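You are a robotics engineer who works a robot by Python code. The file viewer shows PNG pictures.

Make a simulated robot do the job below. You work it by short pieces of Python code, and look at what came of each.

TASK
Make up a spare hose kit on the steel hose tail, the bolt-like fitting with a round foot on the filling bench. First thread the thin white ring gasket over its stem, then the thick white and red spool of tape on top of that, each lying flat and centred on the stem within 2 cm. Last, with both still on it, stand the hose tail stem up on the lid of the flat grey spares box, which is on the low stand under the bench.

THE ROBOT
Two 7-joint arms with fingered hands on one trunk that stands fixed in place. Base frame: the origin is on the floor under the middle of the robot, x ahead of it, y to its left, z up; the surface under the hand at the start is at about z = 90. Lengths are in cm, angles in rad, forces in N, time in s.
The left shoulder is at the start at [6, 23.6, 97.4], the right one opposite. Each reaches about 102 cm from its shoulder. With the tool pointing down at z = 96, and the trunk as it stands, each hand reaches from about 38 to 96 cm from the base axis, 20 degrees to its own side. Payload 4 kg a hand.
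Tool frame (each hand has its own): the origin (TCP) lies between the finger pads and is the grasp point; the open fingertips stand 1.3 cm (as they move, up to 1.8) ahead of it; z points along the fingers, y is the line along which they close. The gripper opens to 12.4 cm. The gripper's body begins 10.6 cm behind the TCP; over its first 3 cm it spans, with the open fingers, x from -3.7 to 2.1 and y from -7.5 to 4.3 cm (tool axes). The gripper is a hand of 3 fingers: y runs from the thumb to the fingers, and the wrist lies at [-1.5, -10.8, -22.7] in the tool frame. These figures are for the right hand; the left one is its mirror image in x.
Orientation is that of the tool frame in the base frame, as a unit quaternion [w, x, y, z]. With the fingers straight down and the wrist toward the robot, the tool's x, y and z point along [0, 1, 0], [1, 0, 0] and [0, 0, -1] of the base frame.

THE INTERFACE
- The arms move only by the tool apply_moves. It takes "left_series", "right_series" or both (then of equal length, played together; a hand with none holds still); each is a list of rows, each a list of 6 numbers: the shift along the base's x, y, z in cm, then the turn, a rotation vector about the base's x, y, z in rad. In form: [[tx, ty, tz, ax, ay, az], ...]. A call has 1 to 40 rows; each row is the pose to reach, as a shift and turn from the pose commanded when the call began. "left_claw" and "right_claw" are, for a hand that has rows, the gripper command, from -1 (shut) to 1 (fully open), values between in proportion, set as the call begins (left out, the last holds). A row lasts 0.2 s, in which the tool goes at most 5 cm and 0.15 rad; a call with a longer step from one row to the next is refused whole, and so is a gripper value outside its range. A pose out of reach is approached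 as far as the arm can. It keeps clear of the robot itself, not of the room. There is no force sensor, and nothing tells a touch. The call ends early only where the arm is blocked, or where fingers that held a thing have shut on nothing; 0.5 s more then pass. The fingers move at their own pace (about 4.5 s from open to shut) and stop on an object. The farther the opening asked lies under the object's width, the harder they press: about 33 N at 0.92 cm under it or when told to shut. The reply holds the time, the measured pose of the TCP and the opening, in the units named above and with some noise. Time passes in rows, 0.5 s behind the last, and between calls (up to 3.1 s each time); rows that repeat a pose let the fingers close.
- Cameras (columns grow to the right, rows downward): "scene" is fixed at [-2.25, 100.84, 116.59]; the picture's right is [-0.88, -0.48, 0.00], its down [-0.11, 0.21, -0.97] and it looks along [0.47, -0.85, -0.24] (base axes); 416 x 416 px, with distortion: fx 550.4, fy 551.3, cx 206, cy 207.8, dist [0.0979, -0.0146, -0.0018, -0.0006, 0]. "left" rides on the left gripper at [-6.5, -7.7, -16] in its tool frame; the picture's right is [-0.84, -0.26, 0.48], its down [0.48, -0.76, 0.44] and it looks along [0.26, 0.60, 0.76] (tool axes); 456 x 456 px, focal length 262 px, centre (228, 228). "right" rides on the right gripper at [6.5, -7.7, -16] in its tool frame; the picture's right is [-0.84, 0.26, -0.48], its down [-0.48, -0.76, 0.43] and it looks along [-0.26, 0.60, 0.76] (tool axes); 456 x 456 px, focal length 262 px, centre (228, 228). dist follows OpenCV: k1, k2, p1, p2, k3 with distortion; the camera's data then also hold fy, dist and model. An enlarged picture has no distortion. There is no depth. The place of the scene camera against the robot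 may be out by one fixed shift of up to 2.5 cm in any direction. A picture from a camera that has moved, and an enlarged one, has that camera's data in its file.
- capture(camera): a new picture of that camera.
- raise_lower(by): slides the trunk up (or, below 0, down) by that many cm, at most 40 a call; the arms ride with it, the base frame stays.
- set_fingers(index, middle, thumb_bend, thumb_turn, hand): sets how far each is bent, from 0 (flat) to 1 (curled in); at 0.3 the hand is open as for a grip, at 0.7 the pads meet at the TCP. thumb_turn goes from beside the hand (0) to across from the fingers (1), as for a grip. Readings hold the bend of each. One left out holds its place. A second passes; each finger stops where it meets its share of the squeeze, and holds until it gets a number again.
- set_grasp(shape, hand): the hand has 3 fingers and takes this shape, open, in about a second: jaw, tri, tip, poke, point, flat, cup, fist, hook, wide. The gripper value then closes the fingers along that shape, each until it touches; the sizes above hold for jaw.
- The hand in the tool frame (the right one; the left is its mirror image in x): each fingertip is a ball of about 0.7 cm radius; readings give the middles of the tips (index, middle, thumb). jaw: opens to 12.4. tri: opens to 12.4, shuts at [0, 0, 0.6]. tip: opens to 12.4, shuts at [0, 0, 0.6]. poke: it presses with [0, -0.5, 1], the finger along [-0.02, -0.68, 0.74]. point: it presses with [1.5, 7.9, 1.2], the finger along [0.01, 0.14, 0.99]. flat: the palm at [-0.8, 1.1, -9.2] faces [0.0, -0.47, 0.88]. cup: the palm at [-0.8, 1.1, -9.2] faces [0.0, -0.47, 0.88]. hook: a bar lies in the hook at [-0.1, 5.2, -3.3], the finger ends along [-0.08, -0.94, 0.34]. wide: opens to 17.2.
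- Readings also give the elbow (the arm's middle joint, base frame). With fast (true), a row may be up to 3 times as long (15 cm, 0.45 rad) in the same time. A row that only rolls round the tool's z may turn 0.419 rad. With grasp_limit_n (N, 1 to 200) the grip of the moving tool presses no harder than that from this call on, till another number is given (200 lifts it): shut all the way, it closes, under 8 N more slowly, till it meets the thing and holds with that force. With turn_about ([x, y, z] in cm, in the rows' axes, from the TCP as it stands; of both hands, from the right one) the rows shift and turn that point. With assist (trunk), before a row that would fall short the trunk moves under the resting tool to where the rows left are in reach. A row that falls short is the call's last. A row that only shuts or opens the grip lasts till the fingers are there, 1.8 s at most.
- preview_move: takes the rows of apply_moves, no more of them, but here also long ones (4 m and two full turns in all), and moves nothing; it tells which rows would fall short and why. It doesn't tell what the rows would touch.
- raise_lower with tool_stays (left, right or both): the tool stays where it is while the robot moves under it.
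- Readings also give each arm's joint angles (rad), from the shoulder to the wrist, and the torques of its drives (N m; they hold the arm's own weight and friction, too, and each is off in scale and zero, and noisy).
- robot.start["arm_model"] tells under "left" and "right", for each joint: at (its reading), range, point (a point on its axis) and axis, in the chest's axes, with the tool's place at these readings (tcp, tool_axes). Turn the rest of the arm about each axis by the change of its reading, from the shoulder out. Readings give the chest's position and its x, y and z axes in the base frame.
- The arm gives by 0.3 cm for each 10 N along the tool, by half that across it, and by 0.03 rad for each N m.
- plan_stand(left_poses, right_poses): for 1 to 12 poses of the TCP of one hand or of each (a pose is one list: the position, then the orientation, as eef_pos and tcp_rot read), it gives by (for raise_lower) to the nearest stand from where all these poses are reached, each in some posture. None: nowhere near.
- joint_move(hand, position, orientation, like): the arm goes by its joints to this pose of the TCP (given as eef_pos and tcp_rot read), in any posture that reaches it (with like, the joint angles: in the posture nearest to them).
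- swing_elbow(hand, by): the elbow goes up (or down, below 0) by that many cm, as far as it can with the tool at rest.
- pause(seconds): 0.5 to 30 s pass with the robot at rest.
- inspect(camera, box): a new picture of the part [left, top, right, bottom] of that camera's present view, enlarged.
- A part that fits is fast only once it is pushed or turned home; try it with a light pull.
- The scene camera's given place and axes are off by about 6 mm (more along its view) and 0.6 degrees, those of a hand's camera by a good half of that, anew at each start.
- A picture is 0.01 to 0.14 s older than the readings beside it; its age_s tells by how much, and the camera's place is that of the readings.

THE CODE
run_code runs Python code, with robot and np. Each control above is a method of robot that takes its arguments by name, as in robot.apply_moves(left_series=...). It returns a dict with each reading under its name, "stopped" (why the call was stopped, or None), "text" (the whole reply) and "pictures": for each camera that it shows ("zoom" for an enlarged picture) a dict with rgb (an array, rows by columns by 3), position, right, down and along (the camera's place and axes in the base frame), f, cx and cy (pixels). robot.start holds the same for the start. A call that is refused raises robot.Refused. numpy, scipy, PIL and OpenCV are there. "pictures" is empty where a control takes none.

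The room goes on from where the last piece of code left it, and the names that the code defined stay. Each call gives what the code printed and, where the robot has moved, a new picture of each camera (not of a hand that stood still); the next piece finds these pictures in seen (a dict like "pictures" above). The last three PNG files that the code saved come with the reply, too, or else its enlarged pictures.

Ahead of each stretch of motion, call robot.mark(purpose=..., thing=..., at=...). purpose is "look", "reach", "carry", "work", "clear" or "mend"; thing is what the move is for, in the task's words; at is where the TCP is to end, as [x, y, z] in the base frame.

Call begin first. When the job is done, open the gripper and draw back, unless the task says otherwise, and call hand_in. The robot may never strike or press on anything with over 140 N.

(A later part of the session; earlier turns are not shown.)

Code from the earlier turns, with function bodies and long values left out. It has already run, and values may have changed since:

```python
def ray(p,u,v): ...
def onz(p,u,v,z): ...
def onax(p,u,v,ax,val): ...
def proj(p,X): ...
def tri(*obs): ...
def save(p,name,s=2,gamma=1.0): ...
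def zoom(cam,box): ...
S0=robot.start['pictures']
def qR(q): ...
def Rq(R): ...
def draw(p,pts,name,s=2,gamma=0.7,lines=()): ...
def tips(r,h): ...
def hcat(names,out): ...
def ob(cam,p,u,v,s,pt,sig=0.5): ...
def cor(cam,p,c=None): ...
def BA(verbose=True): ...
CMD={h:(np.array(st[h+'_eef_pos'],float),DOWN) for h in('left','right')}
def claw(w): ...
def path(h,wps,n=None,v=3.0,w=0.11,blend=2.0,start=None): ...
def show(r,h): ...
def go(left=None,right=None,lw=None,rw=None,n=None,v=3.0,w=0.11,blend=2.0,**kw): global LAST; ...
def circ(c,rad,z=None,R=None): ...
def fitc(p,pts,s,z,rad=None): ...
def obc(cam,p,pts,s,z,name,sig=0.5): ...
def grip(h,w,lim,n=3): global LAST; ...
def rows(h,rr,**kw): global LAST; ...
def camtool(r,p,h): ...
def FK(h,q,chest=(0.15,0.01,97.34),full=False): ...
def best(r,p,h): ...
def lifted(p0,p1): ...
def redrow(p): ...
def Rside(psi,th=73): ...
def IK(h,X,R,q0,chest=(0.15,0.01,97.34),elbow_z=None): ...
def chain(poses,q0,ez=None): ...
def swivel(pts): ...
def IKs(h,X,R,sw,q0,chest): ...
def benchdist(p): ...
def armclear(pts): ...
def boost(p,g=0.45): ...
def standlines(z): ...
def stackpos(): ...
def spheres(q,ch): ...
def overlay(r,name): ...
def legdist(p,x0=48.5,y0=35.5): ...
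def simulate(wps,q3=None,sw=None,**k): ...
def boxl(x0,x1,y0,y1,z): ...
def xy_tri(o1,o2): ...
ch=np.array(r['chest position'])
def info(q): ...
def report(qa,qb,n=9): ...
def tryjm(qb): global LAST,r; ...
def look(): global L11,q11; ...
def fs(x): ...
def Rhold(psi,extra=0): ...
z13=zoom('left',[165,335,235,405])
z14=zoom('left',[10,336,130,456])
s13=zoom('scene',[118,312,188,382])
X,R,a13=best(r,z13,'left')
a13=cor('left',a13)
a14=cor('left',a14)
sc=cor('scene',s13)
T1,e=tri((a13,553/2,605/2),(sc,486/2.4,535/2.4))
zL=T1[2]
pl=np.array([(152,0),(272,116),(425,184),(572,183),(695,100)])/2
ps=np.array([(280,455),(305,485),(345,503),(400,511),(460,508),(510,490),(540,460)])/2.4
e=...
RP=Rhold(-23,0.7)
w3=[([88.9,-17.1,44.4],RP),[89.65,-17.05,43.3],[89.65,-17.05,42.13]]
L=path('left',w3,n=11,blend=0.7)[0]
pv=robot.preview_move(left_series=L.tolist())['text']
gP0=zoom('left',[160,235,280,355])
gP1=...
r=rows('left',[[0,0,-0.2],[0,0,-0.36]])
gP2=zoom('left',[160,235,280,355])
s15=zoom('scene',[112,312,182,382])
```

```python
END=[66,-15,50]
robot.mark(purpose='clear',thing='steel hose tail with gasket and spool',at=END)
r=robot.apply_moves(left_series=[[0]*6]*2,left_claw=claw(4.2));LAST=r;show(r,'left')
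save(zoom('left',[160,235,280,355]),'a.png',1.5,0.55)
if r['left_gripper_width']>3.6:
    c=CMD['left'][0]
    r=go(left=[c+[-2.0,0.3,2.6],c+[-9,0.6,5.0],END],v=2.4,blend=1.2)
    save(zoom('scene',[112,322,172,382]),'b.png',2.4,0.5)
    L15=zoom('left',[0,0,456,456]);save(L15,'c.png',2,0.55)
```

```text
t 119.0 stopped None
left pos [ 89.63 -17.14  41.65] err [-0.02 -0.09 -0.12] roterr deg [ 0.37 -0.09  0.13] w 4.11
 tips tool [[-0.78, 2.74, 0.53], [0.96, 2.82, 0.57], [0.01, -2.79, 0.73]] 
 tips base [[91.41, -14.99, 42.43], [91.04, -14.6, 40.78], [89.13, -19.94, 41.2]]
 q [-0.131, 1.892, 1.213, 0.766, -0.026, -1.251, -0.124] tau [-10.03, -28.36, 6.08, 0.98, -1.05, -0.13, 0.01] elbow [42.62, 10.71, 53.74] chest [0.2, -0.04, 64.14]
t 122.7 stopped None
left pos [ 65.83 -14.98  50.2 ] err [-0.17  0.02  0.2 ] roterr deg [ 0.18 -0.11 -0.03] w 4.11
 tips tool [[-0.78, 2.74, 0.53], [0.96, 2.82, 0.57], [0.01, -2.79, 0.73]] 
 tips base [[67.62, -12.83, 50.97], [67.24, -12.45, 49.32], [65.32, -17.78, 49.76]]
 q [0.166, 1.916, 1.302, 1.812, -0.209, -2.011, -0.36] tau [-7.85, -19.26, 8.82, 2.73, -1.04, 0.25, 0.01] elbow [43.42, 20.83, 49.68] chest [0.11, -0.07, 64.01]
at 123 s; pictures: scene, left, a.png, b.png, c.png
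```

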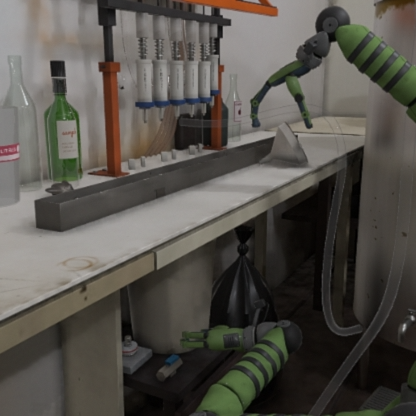

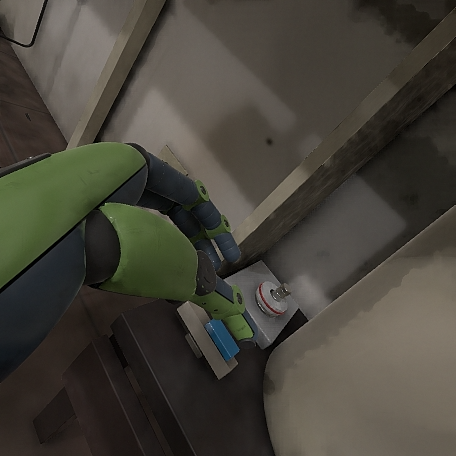

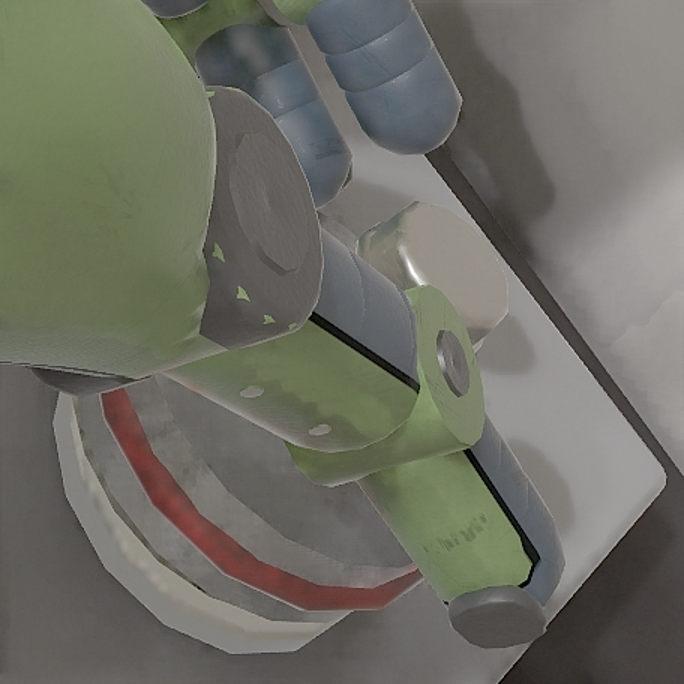

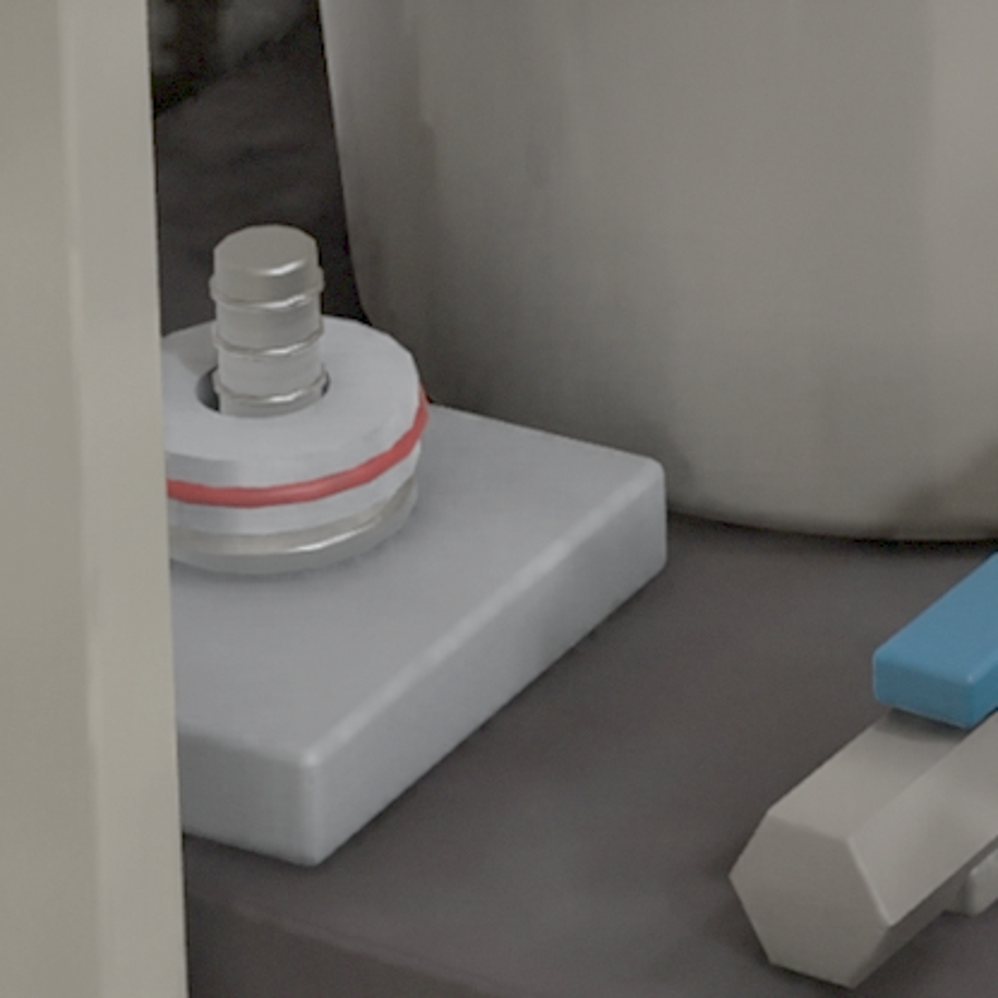

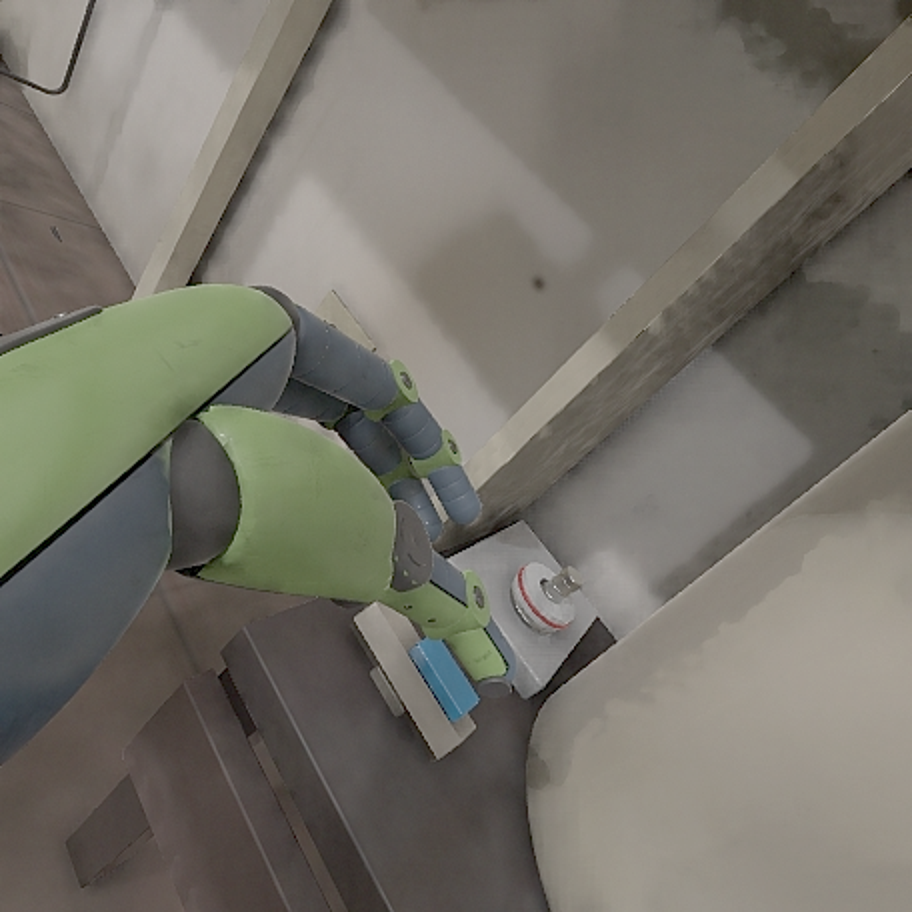

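```python
zf=zoom('left',[235,255,315,335]);save(zf,'a.png',2,0.55)
sf=robot.capture(camera='scene')['pictures']['scene']
save(np.hstack([S0['scene']['rgb'],sf['rgb']]),'b.png',2,0.7)
```

```text
at 125 s; pictures: a.png, b.png
```

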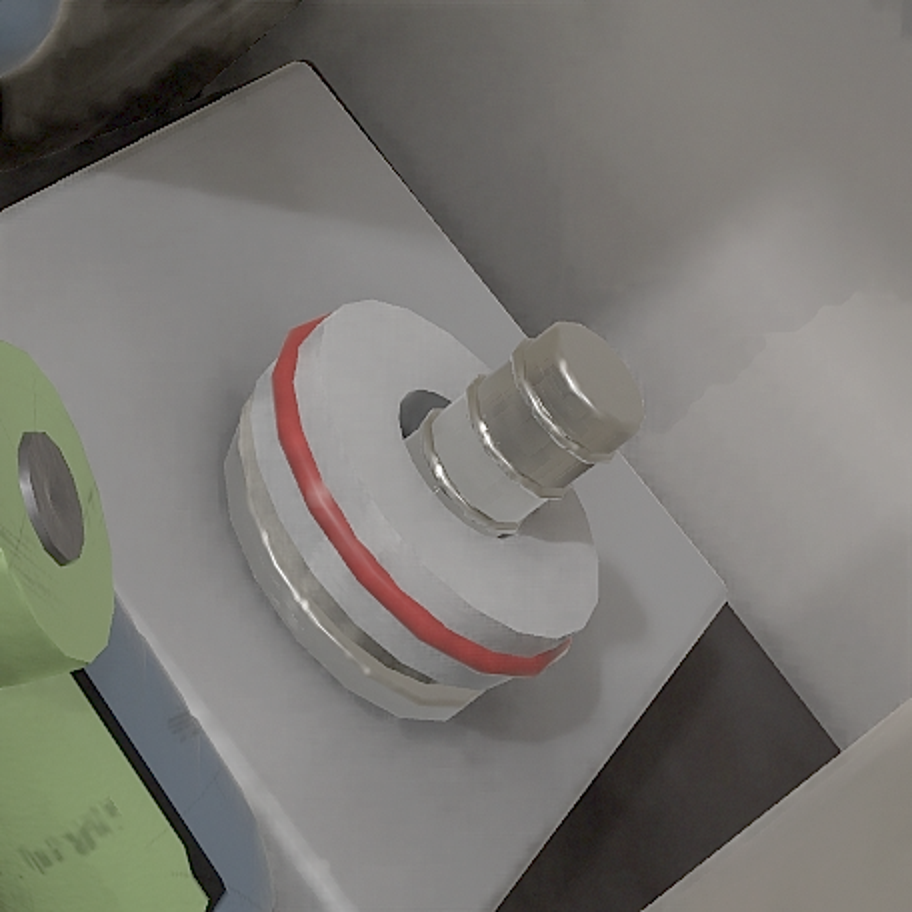

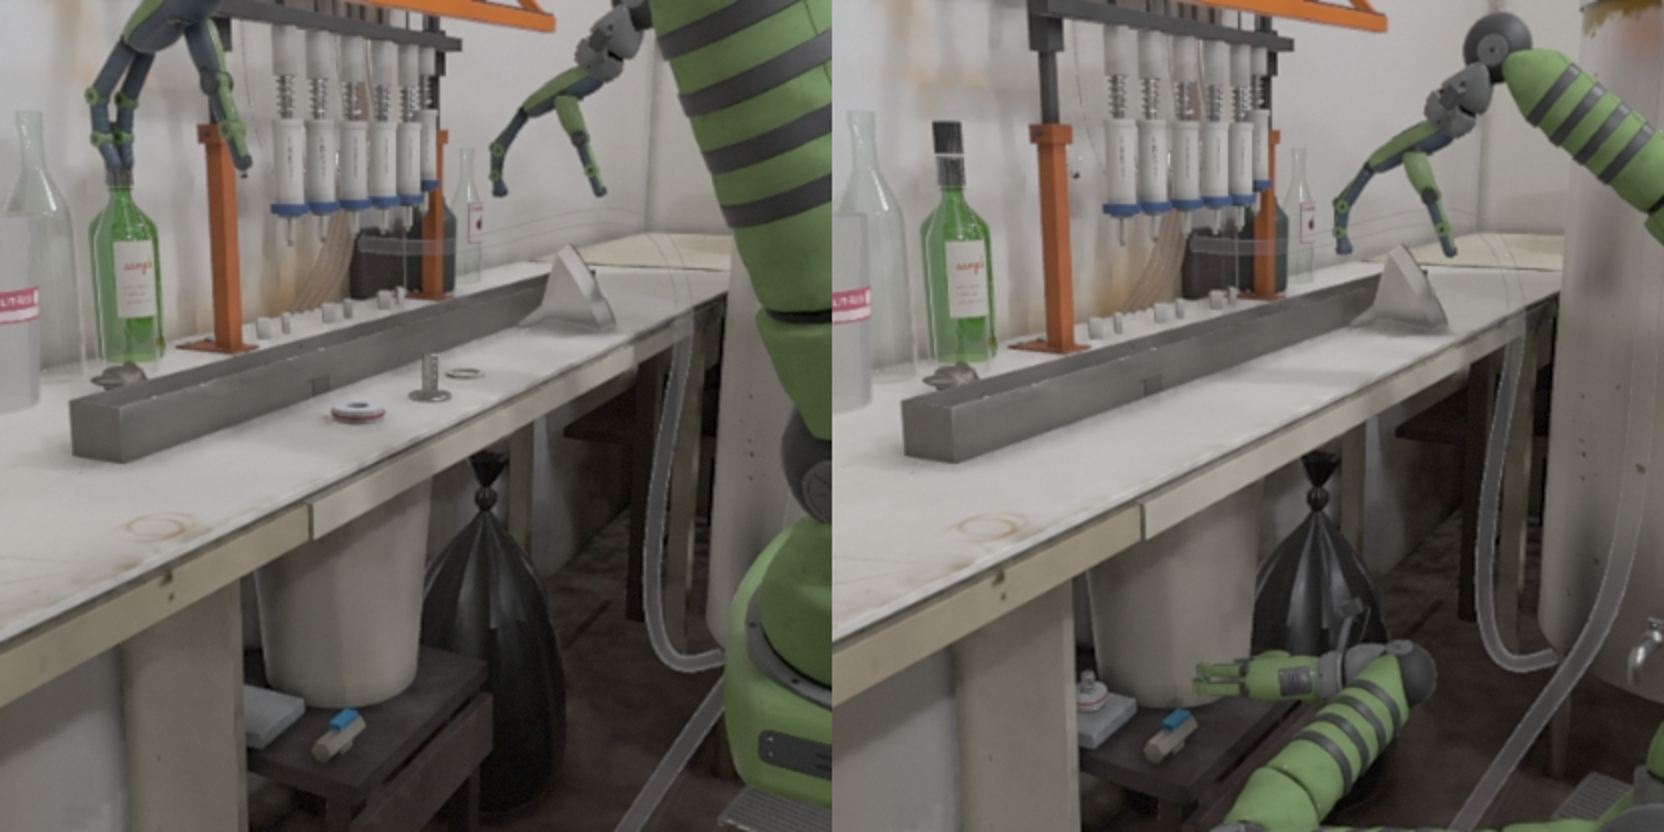

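Request:
hand_in()

```text
Handed in.
```

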